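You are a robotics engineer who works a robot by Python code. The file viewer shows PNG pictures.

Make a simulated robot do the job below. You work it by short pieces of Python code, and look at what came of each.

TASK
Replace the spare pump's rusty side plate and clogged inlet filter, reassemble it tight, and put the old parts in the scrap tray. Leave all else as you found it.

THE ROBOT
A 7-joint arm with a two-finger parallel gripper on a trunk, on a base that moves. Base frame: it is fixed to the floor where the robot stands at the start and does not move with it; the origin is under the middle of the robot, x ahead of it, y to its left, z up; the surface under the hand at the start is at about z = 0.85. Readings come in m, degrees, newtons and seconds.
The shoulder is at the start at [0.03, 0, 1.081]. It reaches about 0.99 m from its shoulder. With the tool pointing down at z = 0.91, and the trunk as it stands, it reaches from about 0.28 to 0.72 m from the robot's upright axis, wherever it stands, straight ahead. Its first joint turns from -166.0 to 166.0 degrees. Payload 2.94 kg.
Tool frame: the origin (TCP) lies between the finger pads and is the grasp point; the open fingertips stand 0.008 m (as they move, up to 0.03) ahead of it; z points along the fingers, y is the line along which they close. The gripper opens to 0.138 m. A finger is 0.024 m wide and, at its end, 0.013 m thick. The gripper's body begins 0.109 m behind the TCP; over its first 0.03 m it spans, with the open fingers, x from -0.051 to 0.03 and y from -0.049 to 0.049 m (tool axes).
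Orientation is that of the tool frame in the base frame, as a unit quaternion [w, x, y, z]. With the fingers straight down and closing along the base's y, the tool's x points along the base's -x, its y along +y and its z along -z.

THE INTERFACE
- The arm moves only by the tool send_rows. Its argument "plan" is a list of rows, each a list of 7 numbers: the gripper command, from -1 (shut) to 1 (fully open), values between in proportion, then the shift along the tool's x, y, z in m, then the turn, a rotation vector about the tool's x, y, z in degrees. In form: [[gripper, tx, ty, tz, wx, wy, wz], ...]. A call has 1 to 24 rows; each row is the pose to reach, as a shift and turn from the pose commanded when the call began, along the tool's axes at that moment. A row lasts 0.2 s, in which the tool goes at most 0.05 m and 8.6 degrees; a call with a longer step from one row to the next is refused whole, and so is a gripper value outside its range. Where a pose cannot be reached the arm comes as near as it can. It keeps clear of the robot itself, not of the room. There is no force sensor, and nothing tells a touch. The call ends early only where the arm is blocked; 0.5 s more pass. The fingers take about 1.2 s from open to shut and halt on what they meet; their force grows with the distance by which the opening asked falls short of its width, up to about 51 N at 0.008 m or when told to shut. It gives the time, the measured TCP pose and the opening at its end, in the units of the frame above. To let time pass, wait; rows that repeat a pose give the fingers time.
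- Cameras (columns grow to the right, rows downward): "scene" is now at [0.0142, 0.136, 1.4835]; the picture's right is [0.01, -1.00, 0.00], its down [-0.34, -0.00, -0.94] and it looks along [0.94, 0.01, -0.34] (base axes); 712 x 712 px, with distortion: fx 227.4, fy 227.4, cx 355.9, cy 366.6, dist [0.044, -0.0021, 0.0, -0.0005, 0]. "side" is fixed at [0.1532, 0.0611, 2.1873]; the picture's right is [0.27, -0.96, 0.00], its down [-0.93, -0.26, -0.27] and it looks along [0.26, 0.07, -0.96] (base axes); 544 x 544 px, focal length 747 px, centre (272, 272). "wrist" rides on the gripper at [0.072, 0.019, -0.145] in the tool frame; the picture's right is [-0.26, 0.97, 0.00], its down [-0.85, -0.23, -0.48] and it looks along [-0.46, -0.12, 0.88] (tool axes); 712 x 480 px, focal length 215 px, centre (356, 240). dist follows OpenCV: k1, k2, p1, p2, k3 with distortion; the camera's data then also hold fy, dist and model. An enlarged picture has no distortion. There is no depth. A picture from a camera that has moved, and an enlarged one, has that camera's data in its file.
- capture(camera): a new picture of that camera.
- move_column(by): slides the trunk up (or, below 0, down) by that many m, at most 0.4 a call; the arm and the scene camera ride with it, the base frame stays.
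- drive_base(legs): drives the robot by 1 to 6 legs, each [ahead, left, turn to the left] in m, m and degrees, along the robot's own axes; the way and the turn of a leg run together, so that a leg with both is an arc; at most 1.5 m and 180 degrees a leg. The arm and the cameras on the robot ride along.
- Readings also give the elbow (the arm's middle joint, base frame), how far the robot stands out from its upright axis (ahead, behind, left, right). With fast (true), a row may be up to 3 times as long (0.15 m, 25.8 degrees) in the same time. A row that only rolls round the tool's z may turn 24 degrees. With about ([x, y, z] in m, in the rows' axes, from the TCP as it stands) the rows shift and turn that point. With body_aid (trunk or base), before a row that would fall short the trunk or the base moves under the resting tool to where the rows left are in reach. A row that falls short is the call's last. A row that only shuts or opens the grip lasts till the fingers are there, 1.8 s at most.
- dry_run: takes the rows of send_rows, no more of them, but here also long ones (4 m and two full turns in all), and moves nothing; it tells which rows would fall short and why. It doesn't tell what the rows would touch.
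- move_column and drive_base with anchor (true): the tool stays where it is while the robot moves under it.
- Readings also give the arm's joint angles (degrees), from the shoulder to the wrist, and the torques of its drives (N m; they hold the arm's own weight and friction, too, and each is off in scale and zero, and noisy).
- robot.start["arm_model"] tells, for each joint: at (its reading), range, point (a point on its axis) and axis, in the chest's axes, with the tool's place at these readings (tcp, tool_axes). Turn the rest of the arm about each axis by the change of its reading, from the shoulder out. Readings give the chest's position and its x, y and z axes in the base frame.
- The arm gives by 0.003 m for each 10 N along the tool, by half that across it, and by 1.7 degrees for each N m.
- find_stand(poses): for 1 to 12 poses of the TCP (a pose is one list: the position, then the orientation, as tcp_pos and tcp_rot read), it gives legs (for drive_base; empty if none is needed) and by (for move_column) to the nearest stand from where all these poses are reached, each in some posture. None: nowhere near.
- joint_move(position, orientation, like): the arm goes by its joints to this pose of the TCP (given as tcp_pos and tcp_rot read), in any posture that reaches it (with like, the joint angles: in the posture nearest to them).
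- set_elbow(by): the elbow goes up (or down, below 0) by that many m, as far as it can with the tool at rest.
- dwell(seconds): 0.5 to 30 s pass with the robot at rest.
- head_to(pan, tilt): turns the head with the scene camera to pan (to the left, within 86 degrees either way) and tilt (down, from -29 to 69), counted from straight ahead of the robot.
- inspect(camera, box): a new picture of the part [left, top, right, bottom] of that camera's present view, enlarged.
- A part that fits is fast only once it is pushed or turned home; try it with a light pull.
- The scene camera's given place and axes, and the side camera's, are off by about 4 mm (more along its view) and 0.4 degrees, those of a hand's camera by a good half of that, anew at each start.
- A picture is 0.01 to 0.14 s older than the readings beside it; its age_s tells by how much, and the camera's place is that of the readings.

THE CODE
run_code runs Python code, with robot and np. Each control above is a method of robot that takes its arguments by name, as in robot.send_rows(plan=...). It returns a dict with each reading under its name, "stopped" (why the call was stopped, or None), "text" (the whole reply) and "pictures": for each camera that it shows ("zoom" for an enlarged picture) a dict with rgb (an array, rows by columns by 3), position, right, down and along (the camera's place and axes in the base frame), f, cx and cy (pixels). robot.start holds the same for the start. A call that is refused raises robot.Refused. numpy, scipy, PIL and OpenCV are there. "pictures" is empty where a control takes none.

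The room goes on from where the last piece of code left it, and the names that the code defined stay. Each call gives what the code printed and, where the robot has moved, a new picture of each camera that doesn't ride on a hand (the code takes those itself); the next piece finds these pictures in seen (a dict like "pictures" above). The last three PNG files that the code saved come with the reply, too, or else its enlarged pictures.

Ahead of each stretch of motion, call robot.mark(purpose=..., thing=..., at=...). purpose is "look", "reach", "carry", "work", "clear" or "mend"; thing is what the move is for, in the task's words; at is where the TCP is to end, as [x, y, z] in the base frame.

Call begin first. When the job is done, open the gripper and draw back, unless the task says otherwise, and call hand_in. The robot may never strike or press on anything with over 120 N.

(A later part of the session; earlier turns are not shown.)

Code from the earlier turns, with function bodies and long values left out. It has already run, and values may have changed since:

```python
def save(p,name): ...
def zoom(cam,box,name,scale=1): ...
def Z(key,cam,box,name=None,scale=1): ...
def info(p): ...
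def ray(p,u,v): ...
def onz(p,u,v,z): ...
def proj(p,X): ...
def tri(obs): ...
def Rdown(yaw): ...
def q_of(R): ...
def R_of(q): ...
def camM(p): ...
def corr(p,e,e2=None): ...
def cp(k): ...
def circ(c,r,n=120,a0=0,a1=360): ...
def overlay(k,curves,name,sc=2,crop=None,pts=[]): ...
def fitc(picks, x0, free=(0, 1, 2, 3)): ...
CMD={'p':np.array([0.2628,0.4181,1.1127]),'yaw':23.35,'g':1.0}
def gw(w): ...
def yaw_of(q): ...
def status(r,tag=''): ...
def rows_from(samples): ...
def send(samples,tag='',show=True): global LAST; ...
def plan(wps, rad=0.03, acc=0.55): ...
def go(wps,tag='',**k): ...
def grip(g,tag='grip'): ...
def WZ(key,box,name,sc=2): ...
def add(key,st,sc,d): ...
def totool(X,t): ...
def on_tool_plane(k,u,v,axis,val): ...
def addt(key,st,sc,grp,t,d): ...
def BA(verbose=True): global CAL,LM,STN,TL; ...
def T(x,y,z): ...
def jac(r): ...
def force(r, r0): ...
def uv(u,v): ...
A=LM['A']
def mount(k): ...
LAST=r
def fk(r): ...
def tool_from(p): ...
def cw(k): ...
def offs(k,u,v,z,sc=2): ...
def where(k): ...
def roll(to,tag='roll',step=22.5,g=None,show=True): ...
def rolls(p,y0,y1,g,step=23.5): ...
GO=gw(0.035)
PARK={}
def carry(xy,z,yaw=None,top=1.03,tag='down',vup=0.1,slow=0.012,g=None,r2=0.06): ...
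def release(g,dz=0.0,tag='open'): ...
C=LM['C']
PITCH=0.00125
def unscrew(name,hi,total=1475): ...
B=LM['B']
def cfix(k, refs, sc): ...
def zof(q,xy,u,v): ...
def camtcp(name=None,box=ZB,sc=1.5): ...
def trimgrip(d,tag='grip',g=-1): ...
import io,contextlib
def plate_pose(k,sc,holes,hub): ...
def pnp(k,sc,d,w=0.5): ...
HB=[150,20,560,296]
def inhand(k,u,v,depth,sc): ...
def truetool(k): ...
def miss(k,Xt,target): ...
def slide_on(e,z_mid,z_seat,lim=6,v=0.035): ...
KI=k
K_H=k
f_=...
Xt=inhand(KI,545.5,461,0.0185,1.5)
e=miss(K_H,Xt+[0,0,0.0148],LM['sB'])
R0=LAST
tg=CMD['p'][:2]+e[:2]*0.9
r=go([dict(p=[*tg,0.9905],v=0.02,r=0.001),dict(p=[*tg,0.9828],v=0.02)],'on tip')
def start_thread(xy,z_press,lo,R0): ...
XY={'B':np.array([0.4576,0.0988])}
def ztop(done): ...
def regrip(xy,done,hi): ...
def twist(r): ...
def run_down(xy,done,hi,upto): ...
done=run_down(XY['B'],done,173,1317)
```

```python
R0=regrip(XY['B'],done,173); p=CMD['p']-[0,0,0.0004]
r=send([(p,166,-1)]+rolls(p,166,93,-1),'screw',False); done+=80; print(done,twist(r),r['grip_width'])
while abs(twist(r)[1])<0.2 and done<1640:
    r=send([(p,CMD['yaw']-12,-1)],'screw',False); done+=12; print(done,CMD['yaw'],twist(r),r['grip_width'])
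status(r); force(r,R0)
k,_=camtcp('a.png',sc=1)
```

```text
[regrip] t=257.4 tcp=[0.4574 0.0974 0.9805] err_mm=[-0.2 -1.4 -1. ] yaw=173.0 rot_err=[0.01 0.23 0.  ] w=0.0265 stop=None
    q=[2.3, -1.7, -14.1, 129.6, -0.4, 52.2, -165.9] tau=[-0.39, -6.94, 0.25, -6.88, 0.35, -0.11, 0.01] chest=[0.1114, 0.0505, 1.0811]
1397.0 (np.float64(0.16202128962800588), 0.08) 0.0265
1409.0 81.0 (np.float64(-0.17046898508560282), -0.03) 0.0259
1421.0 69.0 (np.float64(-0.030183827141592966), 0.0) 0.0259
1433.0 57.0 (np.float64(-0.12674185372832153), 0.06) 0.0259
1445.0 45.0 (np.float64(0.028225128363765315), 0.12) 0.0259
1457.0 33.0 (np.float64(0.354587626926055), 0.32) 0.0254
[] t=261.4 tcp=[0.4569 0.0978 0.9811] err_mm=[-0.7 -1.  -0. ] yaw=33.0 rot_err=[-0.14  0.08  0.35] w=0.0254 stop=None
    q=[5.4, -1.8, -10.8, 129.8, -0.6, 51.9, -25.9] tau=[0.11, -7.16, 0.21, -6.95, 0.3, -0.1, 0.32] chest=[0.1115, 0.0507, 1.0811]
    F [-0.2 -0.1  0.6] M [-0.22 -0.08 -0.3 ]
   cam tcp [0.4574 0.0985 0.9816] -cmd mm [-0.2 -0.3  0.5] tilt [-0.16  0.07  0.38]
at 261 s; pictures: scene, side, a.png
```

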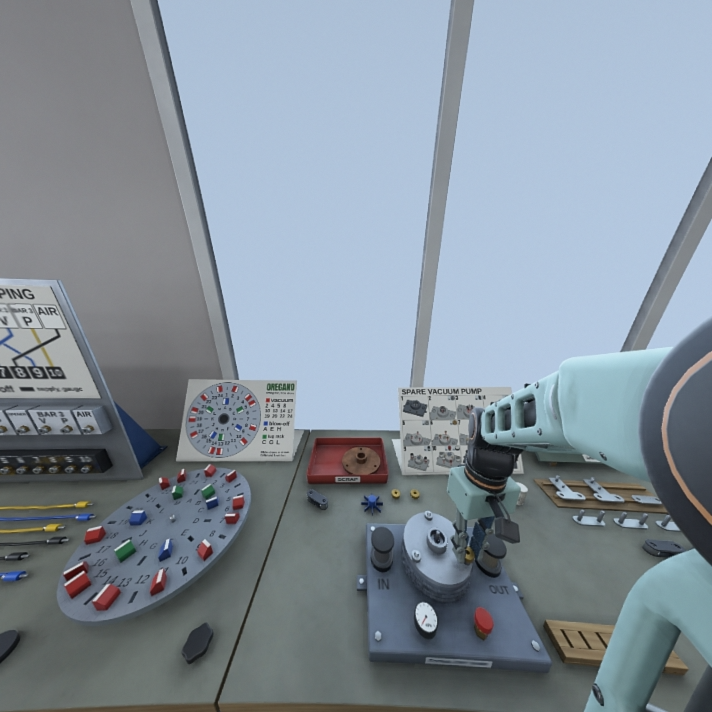

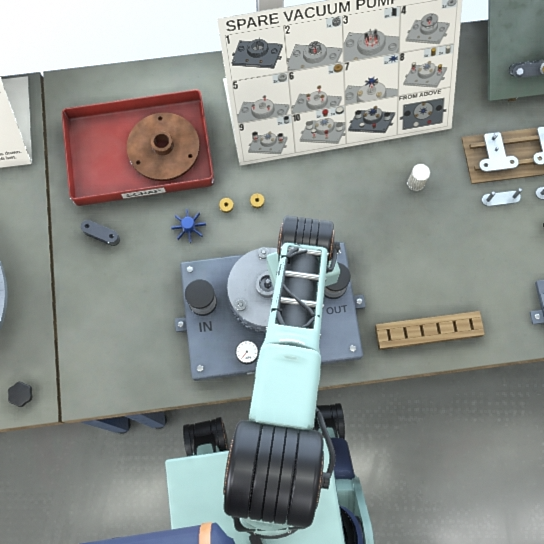

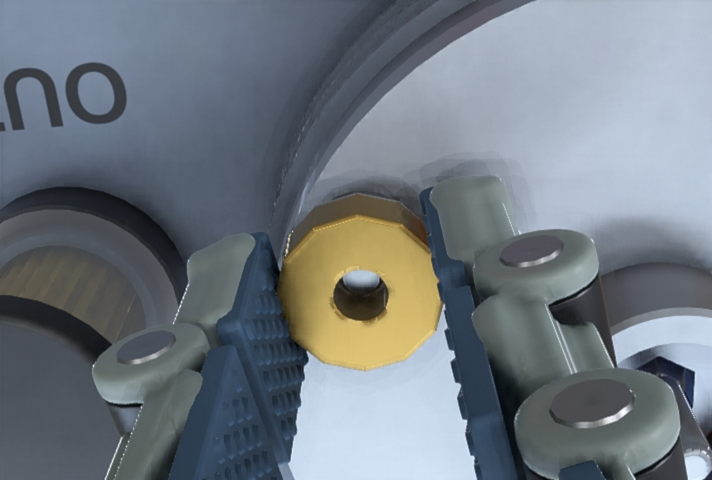

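```python
for i in range(3):
    r=send([(p,CMD['yaw']-8,-1)],'screw',False); done+=8; print(done,CMD['yaw'],twist(r),r['grip_width'])
    if twist(r)[1]>0.65: break
status(r)
k,_=camtcp('a.png',sc=1.5)
```

```text
1465.0 25.0 (np.float64(0.765958435755156), 0.47) 0.0254
1473.0 17.0 (np.float64(0.945251655117011), 0.64) 0.0258
1481.0 9.0 (np.float64(1.2124793991783813), 0.77) 0.0258
[] t=262.9 tcp=[0.4565 0.0994 0.9807] err_mm=[-1.1  0.6 -0.4] yaw=9.0 rot_err=[-0.35  0.09  1.21] w=0.0258 stop=None
    q=[5.9, -1.7, -10.3, 129.7, -0.6, 52.0, -2.7] tau=[0.71, -6.61, -0.61, -6.61, 0.67, 0.08, 0.77] chest=[0.1115, 0.0506, 1.0811]
   cam tcp [0.4583 0.0988 0.9807] -cmd mm [ 0.7  0.  -0.4] tilt [-0.21  0.09  1.29]
at 263 s; pictures: scene, side, a.png
```

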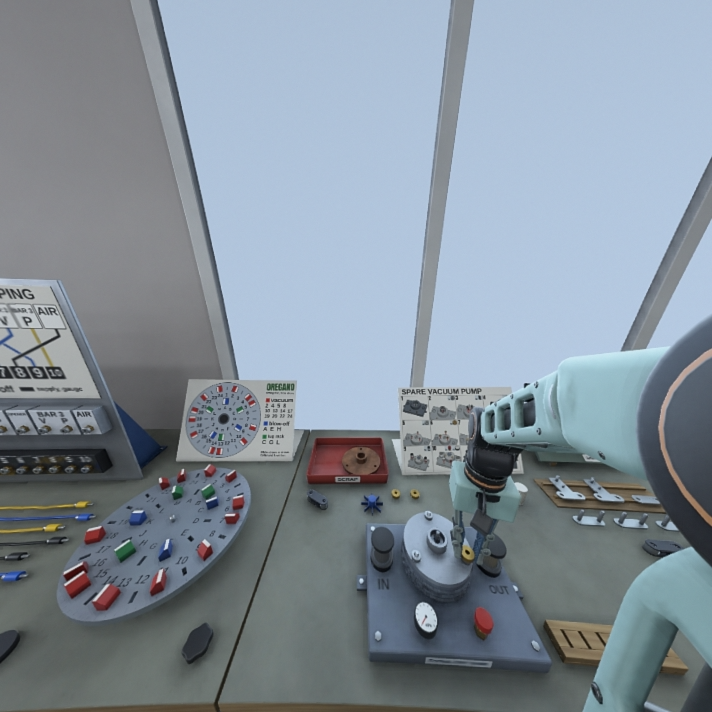

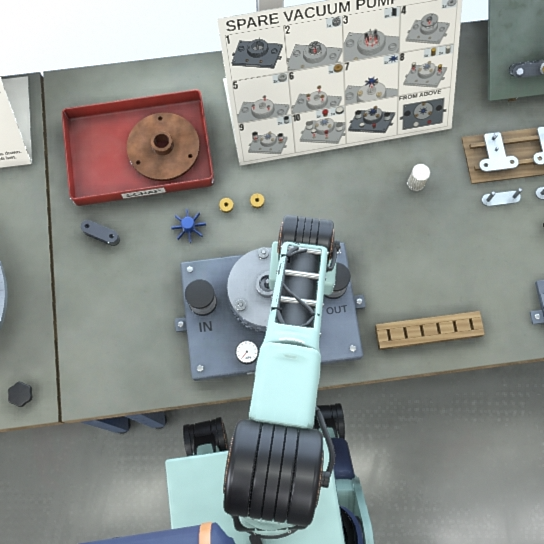

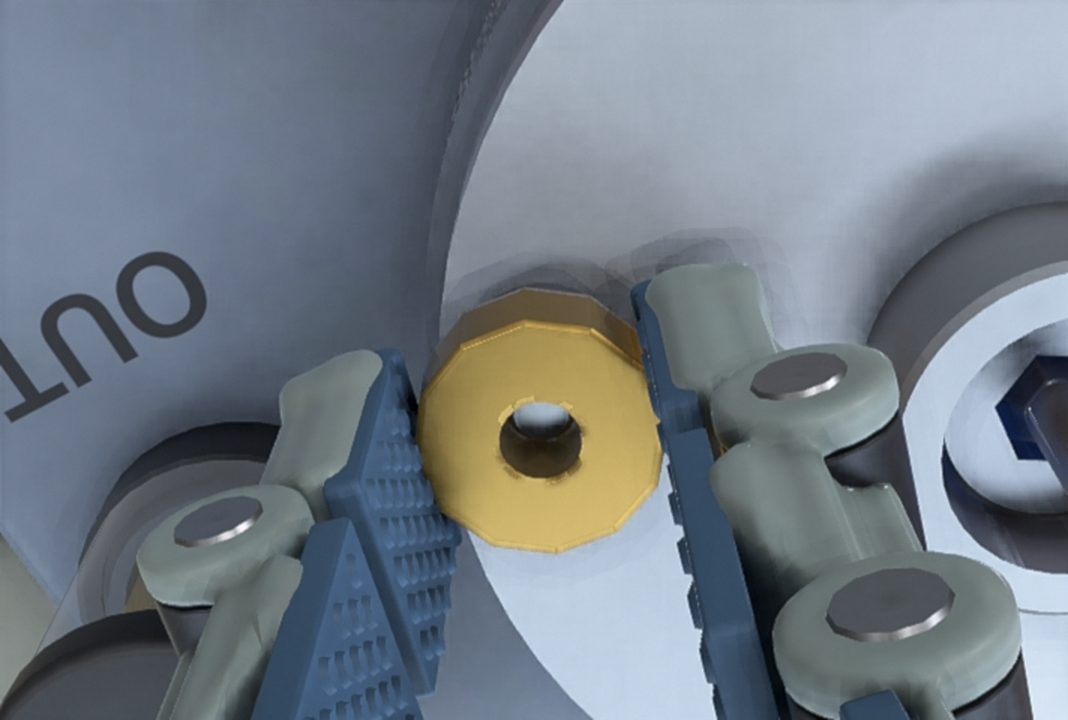

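```python
robot.mark(purpose='clear',thing='thumb nut',at=[B[0],B[1],1.01])
r=release(gw(0.038))
robot.mark(purpose='reach',thing='thumb nut',at=PARK['nC'][0].tolist())
r=carry(PARK['nC'][0][:2]+[0.0005,0.0],0.8848,yaw=63,top=1.015,tag='at nut',slow=0.02,r2=0.04)
k,_=camtcp('b.png',sc=1.5); print(k)
```

```text
[open] t=263.5 tcp=[0.4565 0.0994 0.9807] err_mm=[-1.1  0.6 -0.4] yaw=9.0 rot_err=[-0.23 -0.02  0.06] w=0.0378 stop=None
    q=[5.9, -1.7, -10.3, 129.7, -0.6, 52.0, -1.7] tau=[-0.05, -7.04, -0.18, -6.61, 0.03, 0.04, 0.04] chest=[0.1114, 0.0506, 1.0811]
[at nut] t=266.6 tcp=[0.6375 0.2254 0.8833] err_mm=[-0.5 -0.1 -1.5] yaw=63.0 rot_err=[ 0.04  0.16 -0.33] w=0.0378 stop=None
    q=[3.0, 35.2, -2.7, 94.9, 2.1, 50.0, -46.2] tau=[0.18, -16.26, -0.21, -6.36, 0.05, -0.06, -0.04] chest=[0.1115, 0.0507, 1.0814]
   cam tcp [0.6399 0.2259 0.8847] -cmd mm [ 1.9  0.5 -0.1] tilt [ 0.2   0.06 -0.23]
w183
at 267 s; pictures: scene, side, b.png
```

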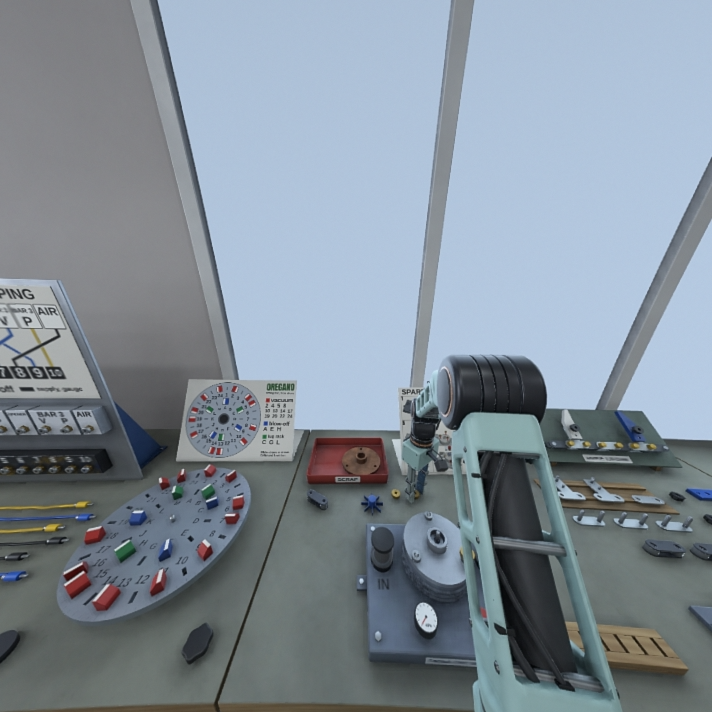

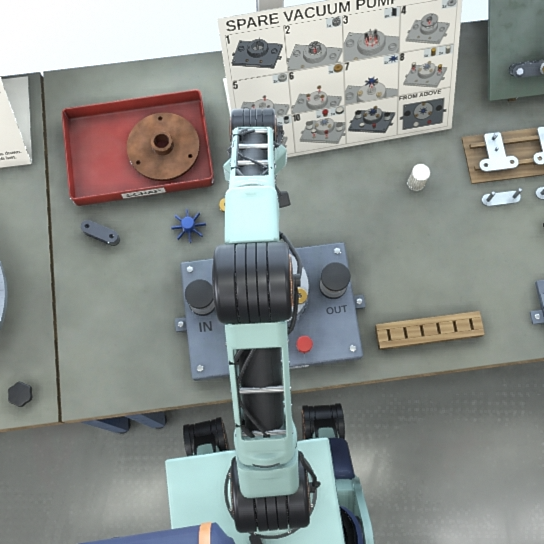

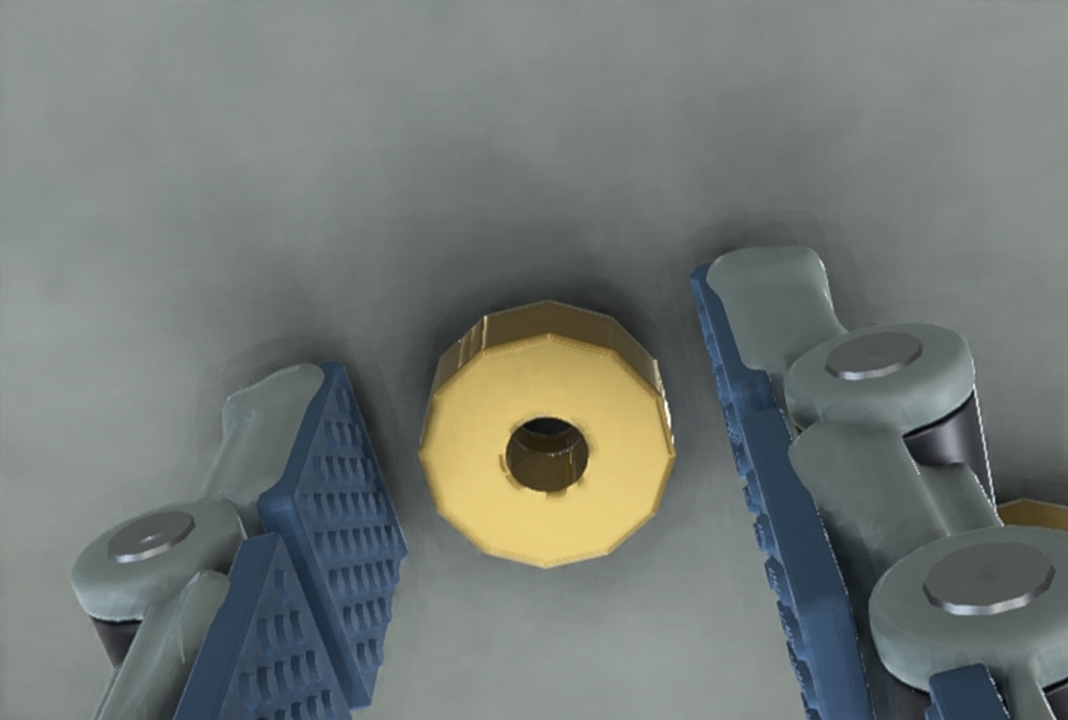

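```python
r=grip(-1); k,_=camtcp('b.png',sc=1); KI=k
robot.mark(purpose='carry',thing='thumb nut',at=[C[0],C[1],0.985])
r=carry(LM['sC'][:2]+[0.0003,0.0003],0.9915,yaw=118,top=1.012,tag='over stud',slow=0.005,r2=0.014)
k,_=camtcp('a.png',HB,1.5); K_H=k; print(KI,k)
```

```text
[grip] t=267.4 tcp=[0.6375 0.2252 0.8833] err_mm=[-0.5 -0.3 -1.5] yaw=63.0 rot_err=[ 0.    0.   -0.33] w=0.0269 stop=None
    q=[3.1, 35.2, -2.7, 94.9, 2.1, 50.0, -46.2] tau=[-0.15, -16.43, -0.29, -6.47, 0.03, 0.03, -0.02] chest=[0.1114, 0.0506, 1.0814]
   cam tcp [0.6398 0.2259 0.8848] -cmd mm [ 1.8  0.4 -0. ] tilt [ 0.21  0.05 -0.23]
[over stud] t=270.4 tcp=[0.5183 0.1784 0.9891] err_mm=[ 0.1 -0.5 -2.4] yaw=118.0 rot_err=[-0.06 -0.1  -0.16] w=0.0269 stop=None
    q=[10.8, 8.6, 5.2, 115.8, -0.9, 55.5, -99.8] tau=[-0.64, -10.82, -0.28, -6.86, -0.04, -0.08, 0.05] chest=[0.1115, 0.0507, 1.0814]
   cam tcp [0.5179 0.1784 0.9916] -cmd mm [-0.3 -0.6  0.1] tilt [ 0.06 -0.12 -0.02]
w184 w185
at 270 s; pictures: scene, side, b.png, a.png
```

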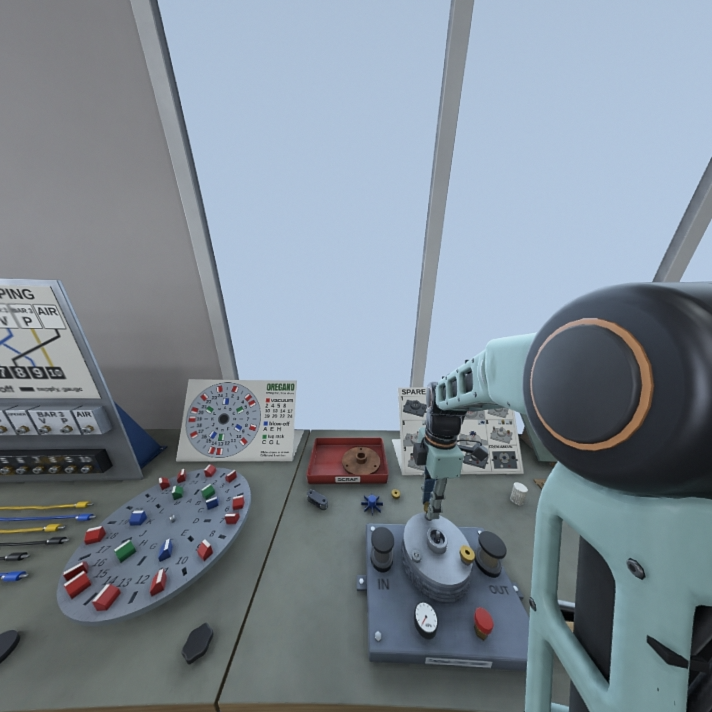

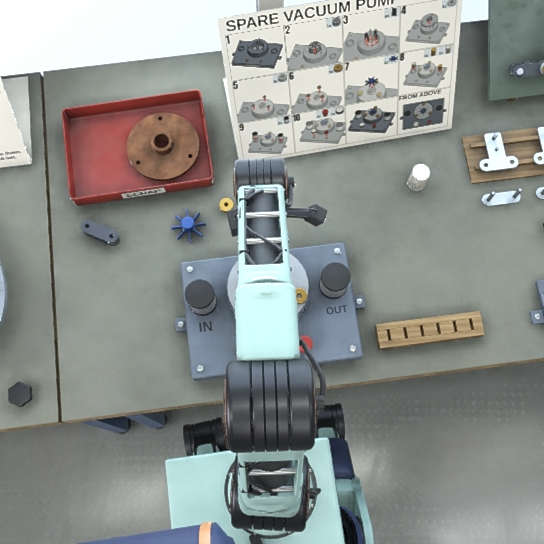

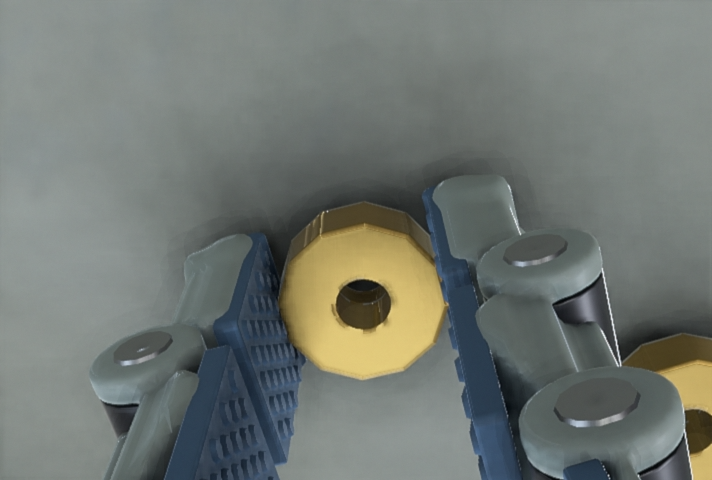

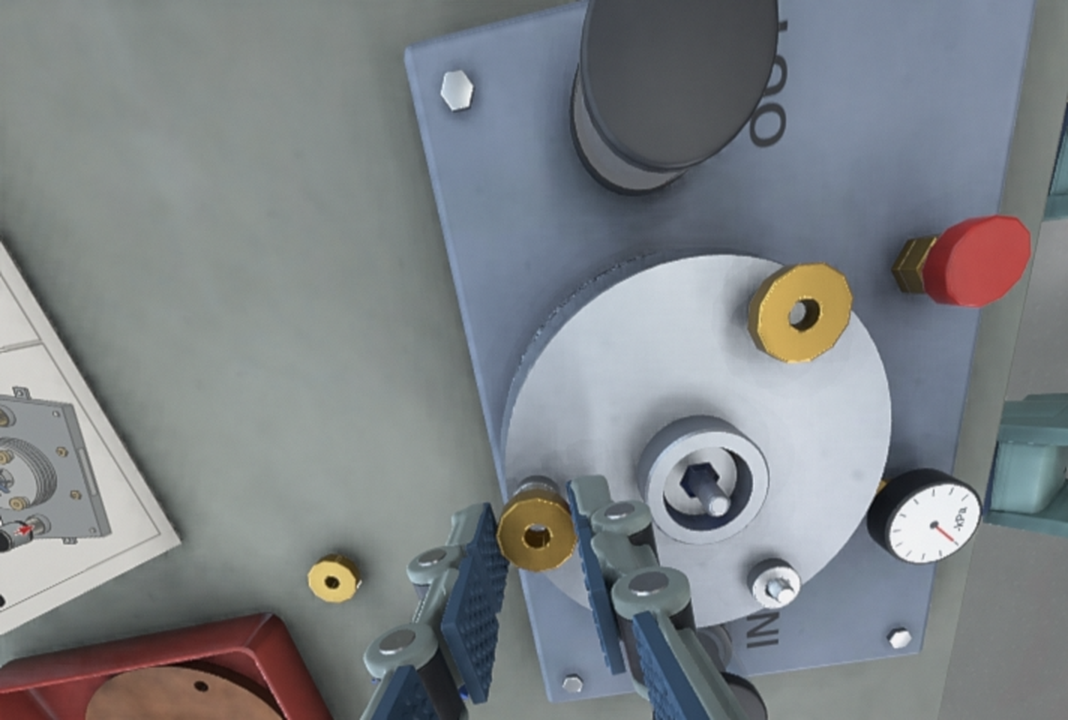

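```python
pnp(K_H,1.5,dict(bBR=(456,90),S=(718.5,507),G=(934,525),bFL=(900,638.5),bBL=(572,684),sA=(786,595.5),B=(805,314)))
Xt=inhand(KI,363.5,304.5,0.0183,1); e=miss(K_H,Xt+[0,0,0.0148],LM['sC'])
assert np.hypot(*e[:2])<0.003
robot.mark(purpose='work',thing='thumb nut',at=[C[0],C[1],0.98])
R0=LAST; tg=CMD['p'][:2]+e[:2]*0.9
r=go([dict(p=[*tg,0.9900],v=0.02,r=0.001),dict(p=[*tg,0.9828],v=0.02)],'on tip'); F=force(r,R0)
k,t=camtcp()
assert (t[2]+r['tcp_pos'][2])/2<0.9858
XY['C']=np.array([0.5180,0.1789])
done,F=start_thread(XY['C'],0.9822,-147,R0); print(done)
```

```text
pnp [-0.4  0.   0.9] res 1.08
   in hand mm [ 0.2  0.1 18.3]
   tool [0.5183 0.1789 0.9908] -cmd [ 0.1 -0.  -0.7] target - part mm [-0.5 -0.1 -5.3]
[on tip] t=271.3 tcp=[0.5181 0.1783 0.9847] err_mm=[ 0.3 -0.5  1.9] yaw=118.0 rot_err=[-0.06 -0.1  -0.26] w=0.0269 stop=None
    q=[10.8, 9.1, 5.2, 116.2, -1.0, 54.6, -99.6] tau=[-1.0, -6.37, 0.93, -3.97, 0.51, -0.2, 0.05] chest=[0.111, 0.0503, 1.0816]
    F [  0.2   2.5 -10.7] M [0.01 0.13 0.  ]
   cam tcp [0.5168 0.1791 0.9846] -cmd mm [-1.   0.3  1.8] tilt [ 0.08 -0.05 -0.32]
[start thread] t=274.1 tcp=[0.5179 0.1782 0.9841] err_mm=[-0.1 -0.7  1.9] yaw=-147.0 rot_err=[ 0.14 -0.08  0.24] w=0.0269 stop=None
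    q=[-13.6, 9.8, -21.5, 116.2, 4.5, 54.6, 159.7] tau=[-0.79, -7.26, -0.77, -4.77, 0.15, -0.16, 0.05] chest=[0.1111, 0.0505, 1.0814]
    F [ 1.4 -0.1 -8.6] M [ 0.22  0.3  -0.01]
   cam tcp [0.5178 0.1774 0.9849] -cmd mm [-0.2 -1.5  2.7] tilt [ 0.09 -0.12  0.29]
[light pull] t=274.7 tcp=[0.518  0.1782 0.9841] err_mm=[ 0.  -0.7 -2.1] yaw=-147.0 rot_err=[0.11 0.03 0.24] w=0.0269 stop=None
    q=[-13.6, 9.7, -21.5, 116.3, 4.5, 54.7, 159.9] tau=[-0.36, -11.48, -0.67, -7.15, 0.01, 0.2, 0.08] chest=[0.1116, 0.0507, 1.0812]
    F [-0.6 -0.8  2.2] M [ 0.15  0.1  -0.04]
   cam tcp [0.5178 0.1774 0.985 ] -cmd mm [-0.2 -1.5 -1.2] tilt [ 0.08 -0.08  0.22]
   moved by pull mm 0.0 0.1
265.0
at 275 s; pictures: scene, side, a.png
```

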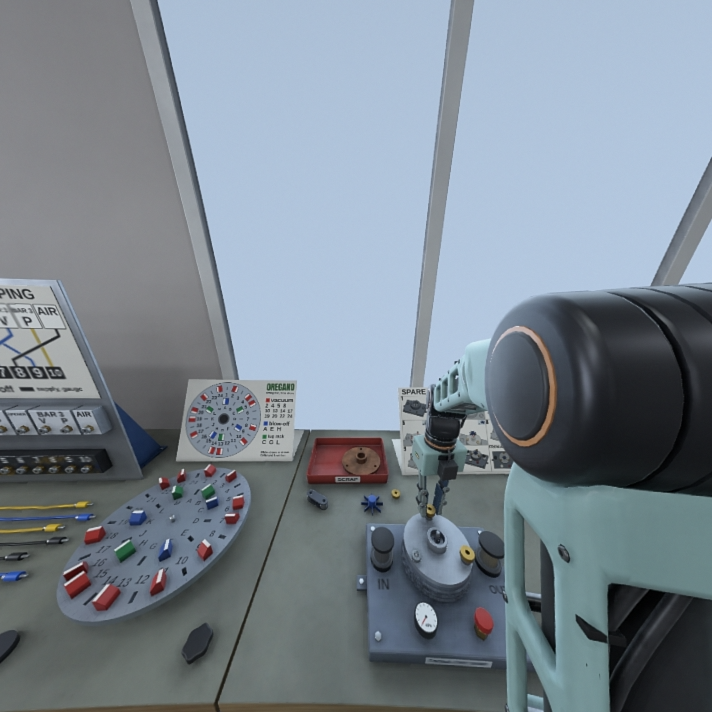

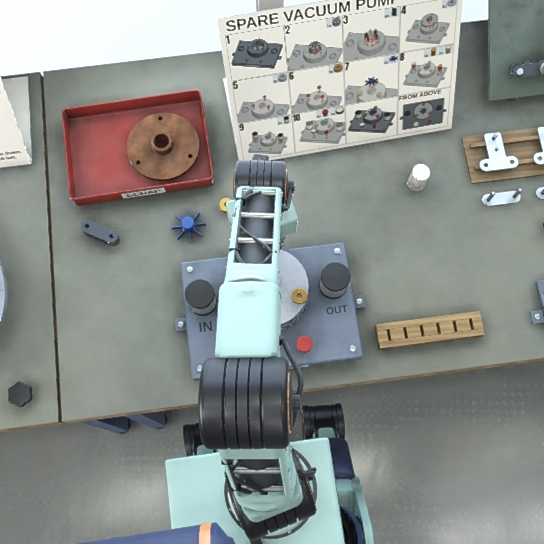

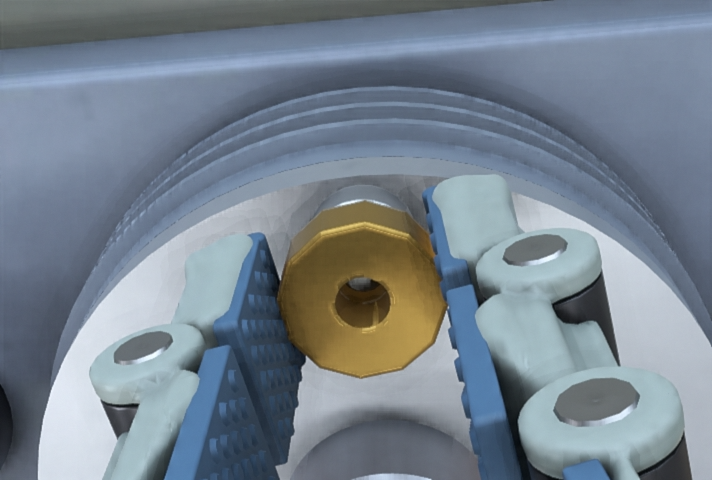

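```python
k,_=camtcp('a.png',[150,100,560,376],1.5); KQ=k
k,_=camtcp('b.png',[325,195,390,255],1.2)
Z('c34','scene',[410,495,450,535],'c.png',1.2)
```

```text
cam tcp [0.5178 0.1774 0.985 ] -cmd mm [-0.2 -1.5 -1.2] tilt [ 0.08 -0.08  0.22]
   cam tcp [0.5178 0.1774 0.985 ] -cmd mm [-0.2 -1.5 -1.2] tilt [ 0.08 -0.08  0.22]
at 275 s; pictures: a.png, b.png, c.png
```

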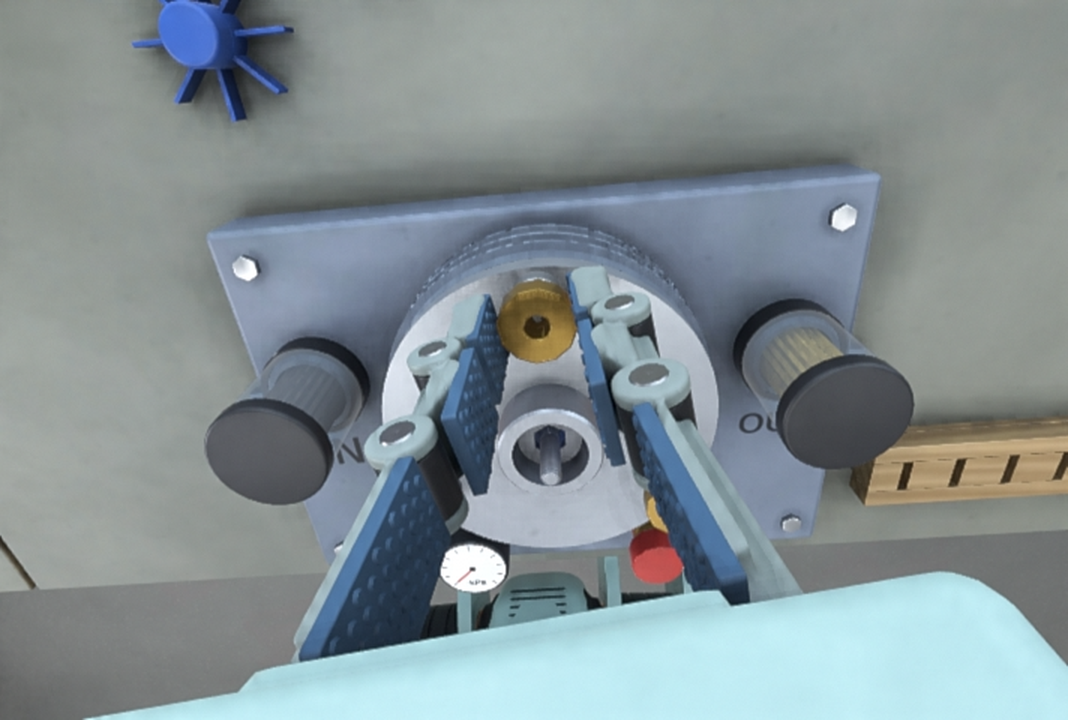

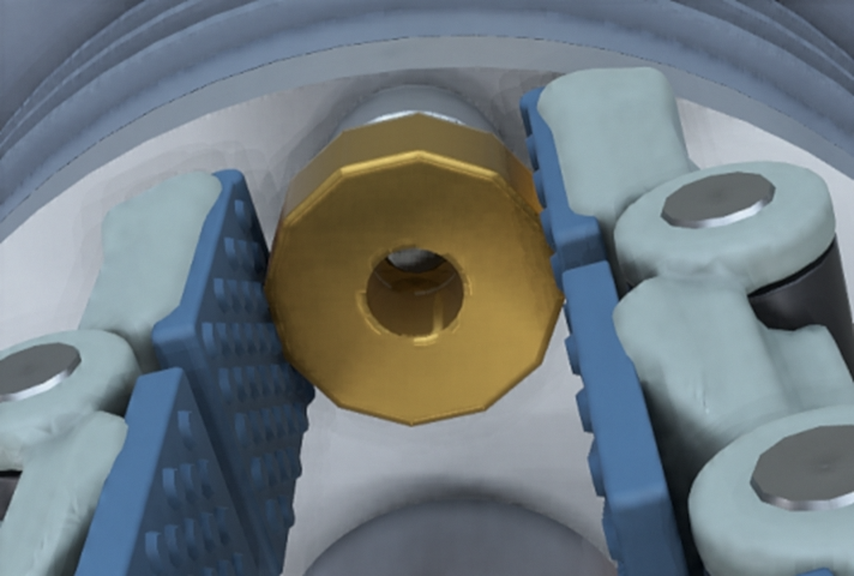

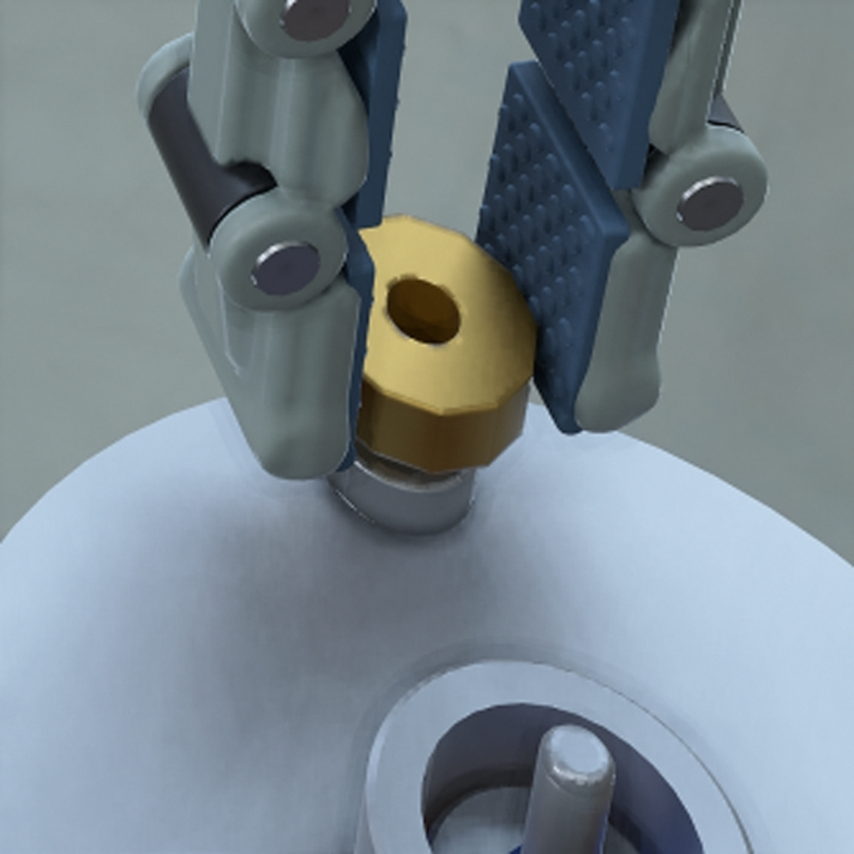

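```python
pnp(KQ,1.5,dict(bBR=(844,216),bBL=(244,268),S=(551,478.5),G=(472,569),bFR=(791.5,524)))
qc=cfix('c34',[(LM['S'],(577,750))],1.2)
print(tri([(cp(KQ),536.5/1.5,325/1.5),(qc,423.5/1.2,311/1.2)]),zof(qc,LM['C'][:2],423.5/1.2,311/1.2),'tight was',LM['C'].round(4))
R1=LAST
r=send([(CMD['p']+[0,0,0.002],CMD['yaw'],-1)],'light pull'); force(r,R1); k,_=camtcp()
```

```text
pnp [-0.8 -0.6  0.6] res 1.16
(array([0.51804279, 0.17862259, 0.96363776]), [0.1, 0.1]) (np.float64(0.9642), np.float64(0.02)) tight was [0.5176 0.1785 0.961 ]
[light pull] t=275.1 tcp=[0.518  0.1782 0.9841] err_mm=[ 0.  -0.7 -4.1] yaw=-147.0 rot_err=[0.11 0.03 0.24] w=0.0269 stop=None
    q=[-13.6, 9.6, -21.5, 116.3, 4.4, 54.7, 159.9] tau=[-0.2, -13.26, -0.92, -8.99, 0.06, 0.17, -0.01] chest=[0.1132, 0.049, 1.0813]
    F [ 0.7 -0.2  5.2] M [0.14 0.16 0.08]
   cam tcp [0.5178 0.1774 0.985 ] -cmd mm [-0.2 -1.5 -3.2] tilt [ 0.07 -0.05  0.22]
at 275 s; pictures: scene, side, 368_zoom.png
```

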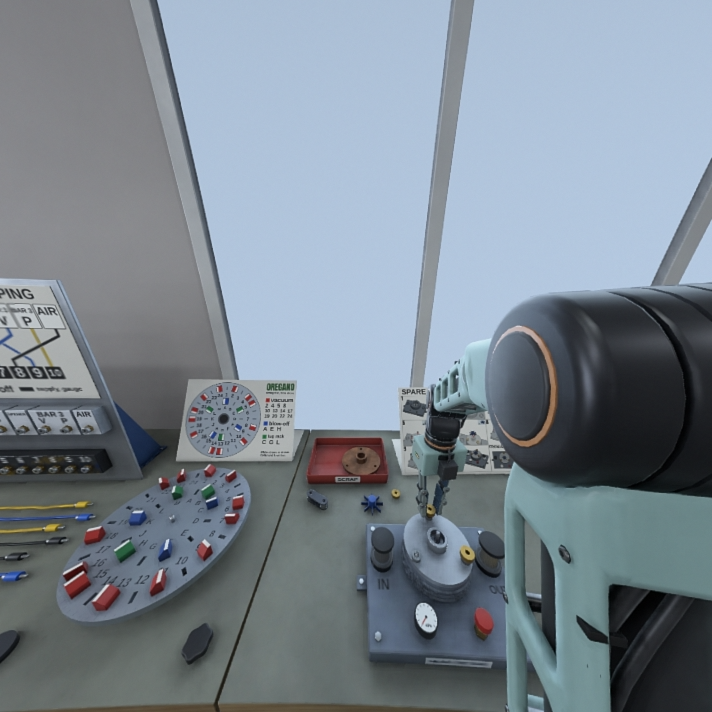

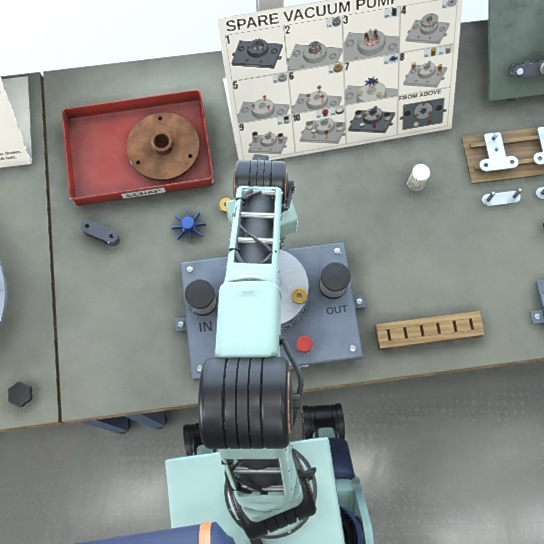

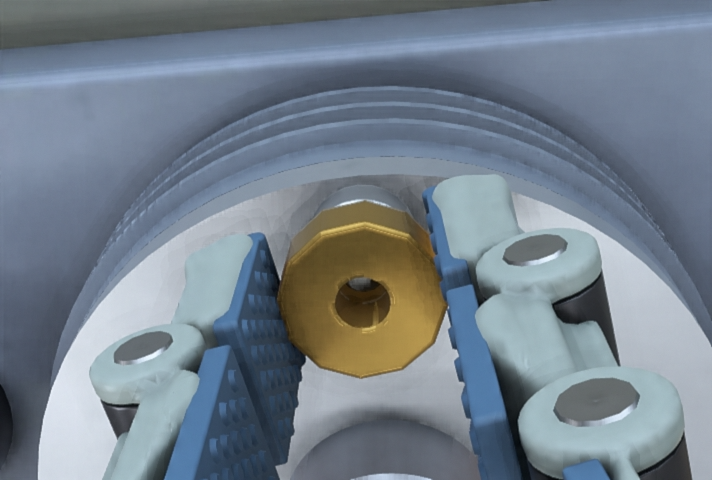

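```python
def tighten(xy,done,hi):
    R0=regrip(xy,done,hi); y1=hi-(1448-done); p=CMD['p']-[0,0,0.0005]
    r=send([(p,hi-7,-1)]+rolls(p,hi-7,y1,-1),'screw',False); done=1448; print(done,twist(r),r['grip_width'])
    while twist(r)[1]<0.68 and CMD['yaw']>hi-318:
        tq=twist(r)[1]; st=float(np.clip((0.77-tq)/0.02,4,22)); prev=tq
        r=send([(p,CMD['yaw']-st,-1)],'screw',False); done+=st; print(round(done),round(CMD['yaw']),twist(r),r['grip_width'])
        if prev>0.5 and twist(r)[1]<prev: break
    status(r); return done
done=run_down(XY['C'],done,183,1255)
assert done>1250
done=tighten(XY['C'],done,183)
k,_=camtcp('a.png',sc=1)
```

```text
[regrip] t=279.8 tcp=[0.5184 0.1781 0.9843] err_mm=[ 0.4 -0.8 -0.9] yaw=183.0 rot_err=[-0.24  0.22 -0.02] w=0.0265 stop=None
    q=[16.5, 9.5, 11.7, 115.9, -2.5, 55.0, -163.3] tau=[-0.67, -10.23, 0.34, -7.03, 0.21, -0.15, 0.05] chest=[0.1127, 0.0487, 1.0815]
[screw] t=283.2 tcp=[0.5181 0.1784 0.9839] err_mm=[ 0.1 -0.5 -0.3] yaw=-147.0 rot_err=[ 0.14 -0.08 -0.12] w=0.0265 stop=None
    q=[-13.1, 9.8, -21.0, 116.3, 4.4, 54.5, 160.2] tau=[0.33, -9.87, -1.05, -7.28, 0.13, -0.02, 0.02] chest=[0.1127, 0.0488, 1.0815]
    F [ 1.3 -2.3  0.3] M [0.42 0.39 0.01]
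   turned 595.0 twist (np.float64(-0.11743892592838868), 0.02)
[regrip] t=287.9 tcp=[0.5188 0.1783 0.9832] err_mm=[ 0.8 -0.6 -0.8] yaw=183.0 rot_err=[-0.11 -0.12  0.09] w=0.0261 stop=None
    q=[17.2, 9.5, 12.3, 116.0, -2.5, 54.7, -163.5] tau=[-0.92, -10.41, 0.54, -6.85, 0.4, -0.18, 0.1] chest=[0.1128, 0.0487, 1.0815]
[screw] t=291.5 tcp=[0.5182 0.1803 0.9845] err_mm=[0.2 1.4 1.5] yaw=-147.0 rot_err=[ 0.14 -0.08 -0.48] w=0.0261 stop=None
    q=[-12.8, 10.0, -20.7, 116.1, 4.5, 54.6, 160.5] tau=[-0.52, -9.08, -0.94, -5.87, -0.06, -0.07, 0.06] chest=[0.1117, 0.0501, 1.0821]
    F [ 0.6 -2.6 -2.8] M [0.12 0.12 0.03]
   turned 925.0 twist (np.float64(-0.479590263648684), 0.06)
[regrip] t=296.1 tcp=[0.5177 0.1792 0.9831] err_mm=[-0.3  0.3  0.2] yaw=183.0 rot_err=[-0.11 -0.    0.09] w=0.0264 stop=None
    q=[17.4, 9.4, 12.6, 116.3, -2.6, 54.5, -163.4] tau=[-1.1, -10.38, 0.9, -6.78, 0.34, -0.13, 0.05] chest=[0.1119, 0.05, 1.0821]
[screw] t=299.6 tcp=[0.5171 0.1789 0.9824] err_mm=[-0.9  0.   0.5] yaw=-147.0 rot_err=[ 0.03 -0.11 -0.01] w=0.0264 stop=None
    q=[-12.6, 9.8, -20.3, 116.5, 4.2, 54.3, 160.4] tau=[0.02, -9.84, -0.5, -7.27, 0.18, 0.02, -0.05] chest=[0.1118, 0.0501, 1.0821]
    F [ 1.8 -2.4  0.4] M [0.39 0.51 0.08]
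   turned 1255.0 twist (np.float64(-0.007551554336607408), -0.05)
[regrip] t=304.3 tcp=[0.518  0.1776 0.9811] err_mm=[ 0.  -1.3 -0.6] yaw=183.0 rot_err=[0.11 0.35 0.09] w=0.0267 stop=None
    q=[18.1, 9.9, 13.1, 116.1, -2.6, 54.5, -163.5] tau=[-0.35, -10.42, 0.58, -6.79, 0.19, -0.08, -0.03] chest=[0.1118, 0.0501, 1.0821]
1448 (np.float64(-0.5548121658144047), -0.04) 0.0263
1470 -32 (np.float64(0.6757852825327271), 0.49) 0.0256
1484 -46 (np.float64(1.077644997857158), 0.77) 0.0261
[] t=307.7 tcp=[0.5171 0.1781 0.9803] err_mm=[-0.9 -0.8 -0.9] yaw=-46.0 rot_err=[-0.36  0.03  1.08] w=0.0261 stop=None
    q=[-3.3, 9.6, -9.8, 116.5, 1.5, 54.1, 61.0] tau=[-0.83, -11.0, -0.15, -8.71, 1.1, -0.6, 0.77] chest=[0.1117, 0.0499, 1.0821]
   cam tcp [0.5175 0.1782 0.9821] -cmd mm [-0.5 -0.7  0.9] tilt [-0.34 -0.07  0.96]
at 308 s; pictures: scene, side, a.png
```

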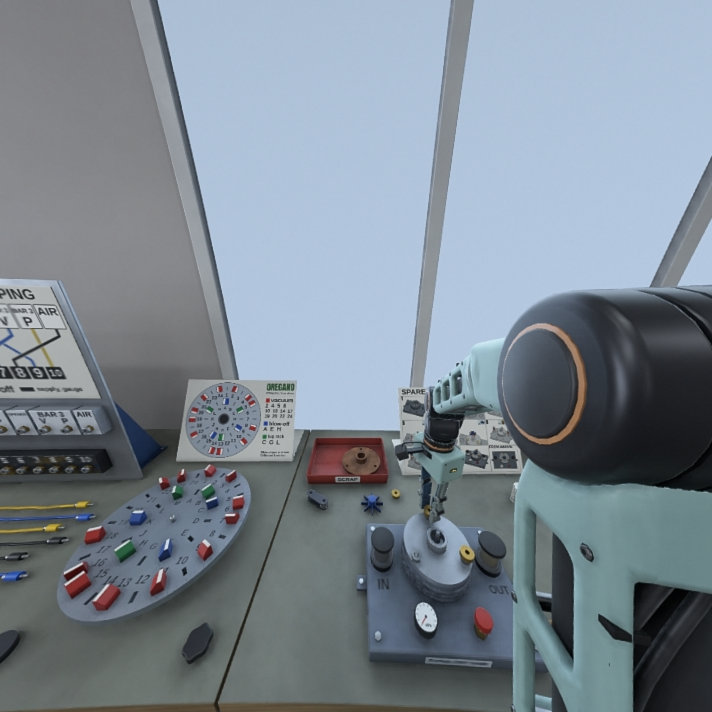

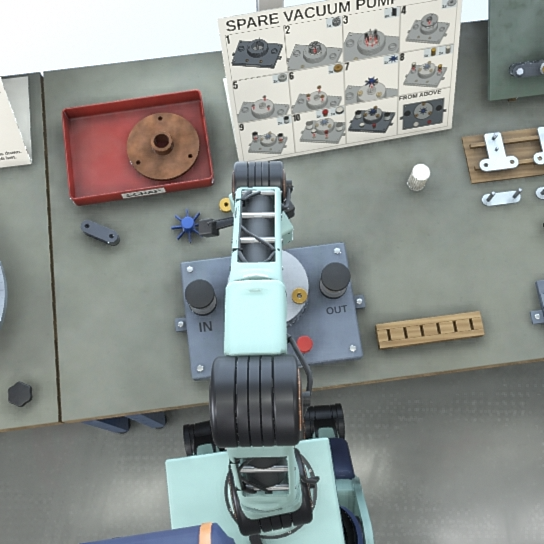

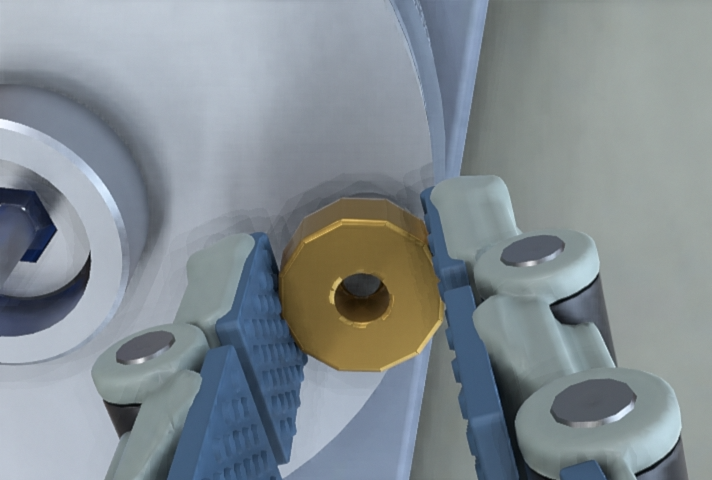

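```python
robot.mark(purpose='clear',thing='thumb nut',at=[C[0],C[1],1.01])
r=release(gw(0.038))
robot.mark(purpose='reach',thing='thumb nut',at=PARK['nA'][0].tolist())
r=carry(PARK['nA'][0][:2]+[0.0,0.0],0.8848,yaw=8,top=1.008,tag='at nut',slow=0.02,r2=0.04)
k,_=camtcp('b.png',sc=1); print(k)
```

```text
[open] t=308.7 tcp=[0.5172 0.1798 0.9817] err_mm=[-0.8  0.9  0.5] yaw=-46.0 rot_err=[ 0.04  0.11 -0.16] w=0.0381 stop=None
    q=[-3.0, 9.7, -9.9, 116.2, 2.2, 54.4, 61.3] tau=[-0.05, -10.54, -0.74, -6.6, 0.11, -0.09, 0.05] chest=[0.1118, 0.0501, 1.0821]
[at nut] t=311.7 tcp=[0.6132 0.2794 0.8843] err_mm=[-1.  -1.4 -0.5] yaw=8.0 rot_err=[-0.24  0.1  -0.32] w=0.0381 stop=None
    q=[-3.2, 35.1, -2.1, 95.3, 1.4, 49.8, 16.1] tau=[0.22, -16.13, -0.31, -6.79, 0.04, -0.04, -0.04] chest=[0.1118, 0.0501, 1.0824]
   cam tcp [0.6137 0.2807 0.8832] -cmd mm [-0.4 -0.  -1.6] tilt [-0.14  0.14 -0.26]
w193
at 312 s; pictures: scene, side, b.png
```

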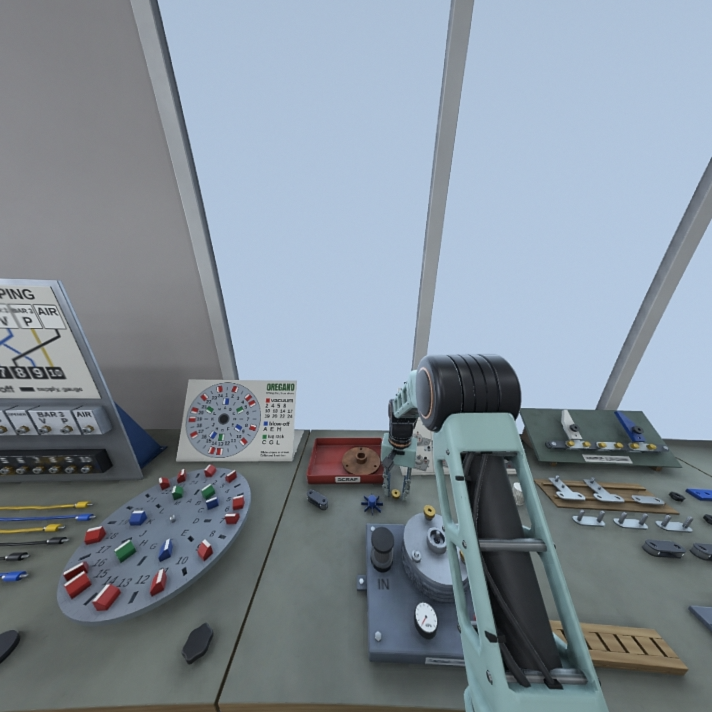

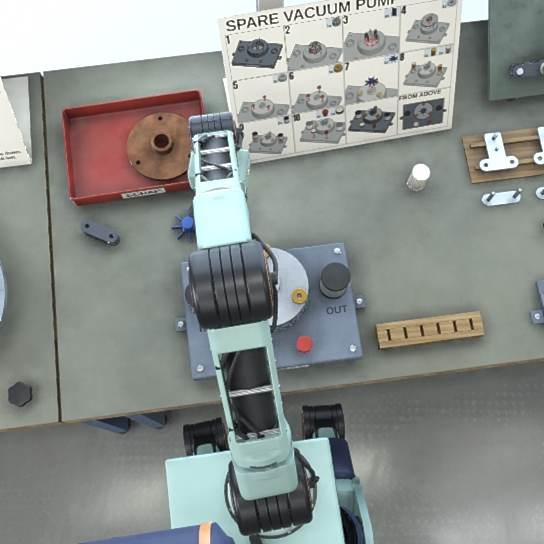

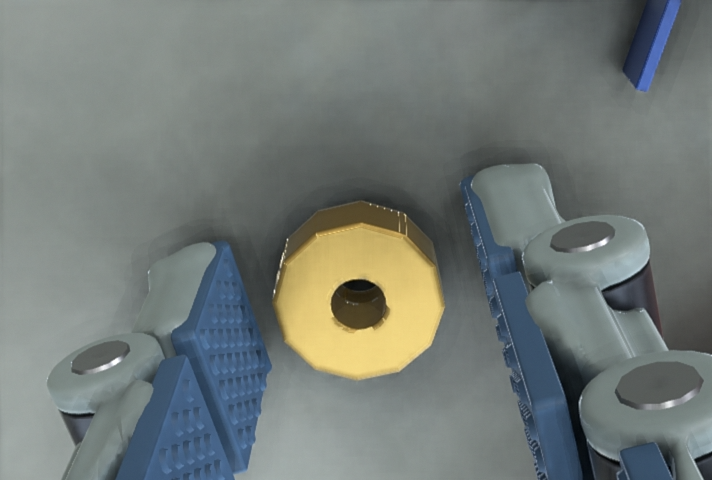

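```python
r=grip(-1); k,_=camtcp('b.png',sc=1); KI=k
robot.mark(purpose='carry',thing='thumb nut',at=[A[0],A[1],0.985])
r=carry(LM['sA'][:2]+[0.0003,0.0003],0.9915,yaw=78,top=1.02,tag='over stud',slow=0.005,r2=0.018)
k,_=camtcp('a.png',HB,1.5); K_H=k; print(KI,k)
```

```text
[grip] t=312.7 tcp=[0.6133 0.2794 0.8842] err_mm=[-0.9 -1.4 -0.6] yaw=8.0 rot_err=[-0.24  0.1  -0.32] w=0.0268 stop=None
    q=[-3.2, 35.1, -2.1, 95.3, 1.4, 49.8, 16.1] tau=[-0.22, -16.59, -0.2, -6.52, 0.02, 0.04, -0.01] chest=[0.1119, 0.0501, 1.0824]
   cam tcp [0.6139 0.2806 0.8831] -cmd mm [-0.3 -0.1 -1.7] tilt [-0.13  0.13 -0.26]
[over stud] t=316.5 tcp=[0.4183 0.1915 0.9922] err_mm=[-0.   0.1  0.7] yaw=78.0 rot_err=[ 0.09  0.07 -0.02] w=0.0268 stop=None
    q=[-5.3, -4.4, -3.4, 130.8, -0.2, 53.6, -52.6] tau=[-0.04, -6.9, -0.03, -7.09, 0.02, -0.05, 0.05] chest=[0.1119, 0.0502, 1.0824]
   cam tcp [0.4181 0.1911 0.9911] -cmd mm [-0.3 -0.3 -0.4] tilt [ 0.02  0.17 -0.14]
w194 w195
at 316 s; pictures: scene, side, b.png, a.png
```

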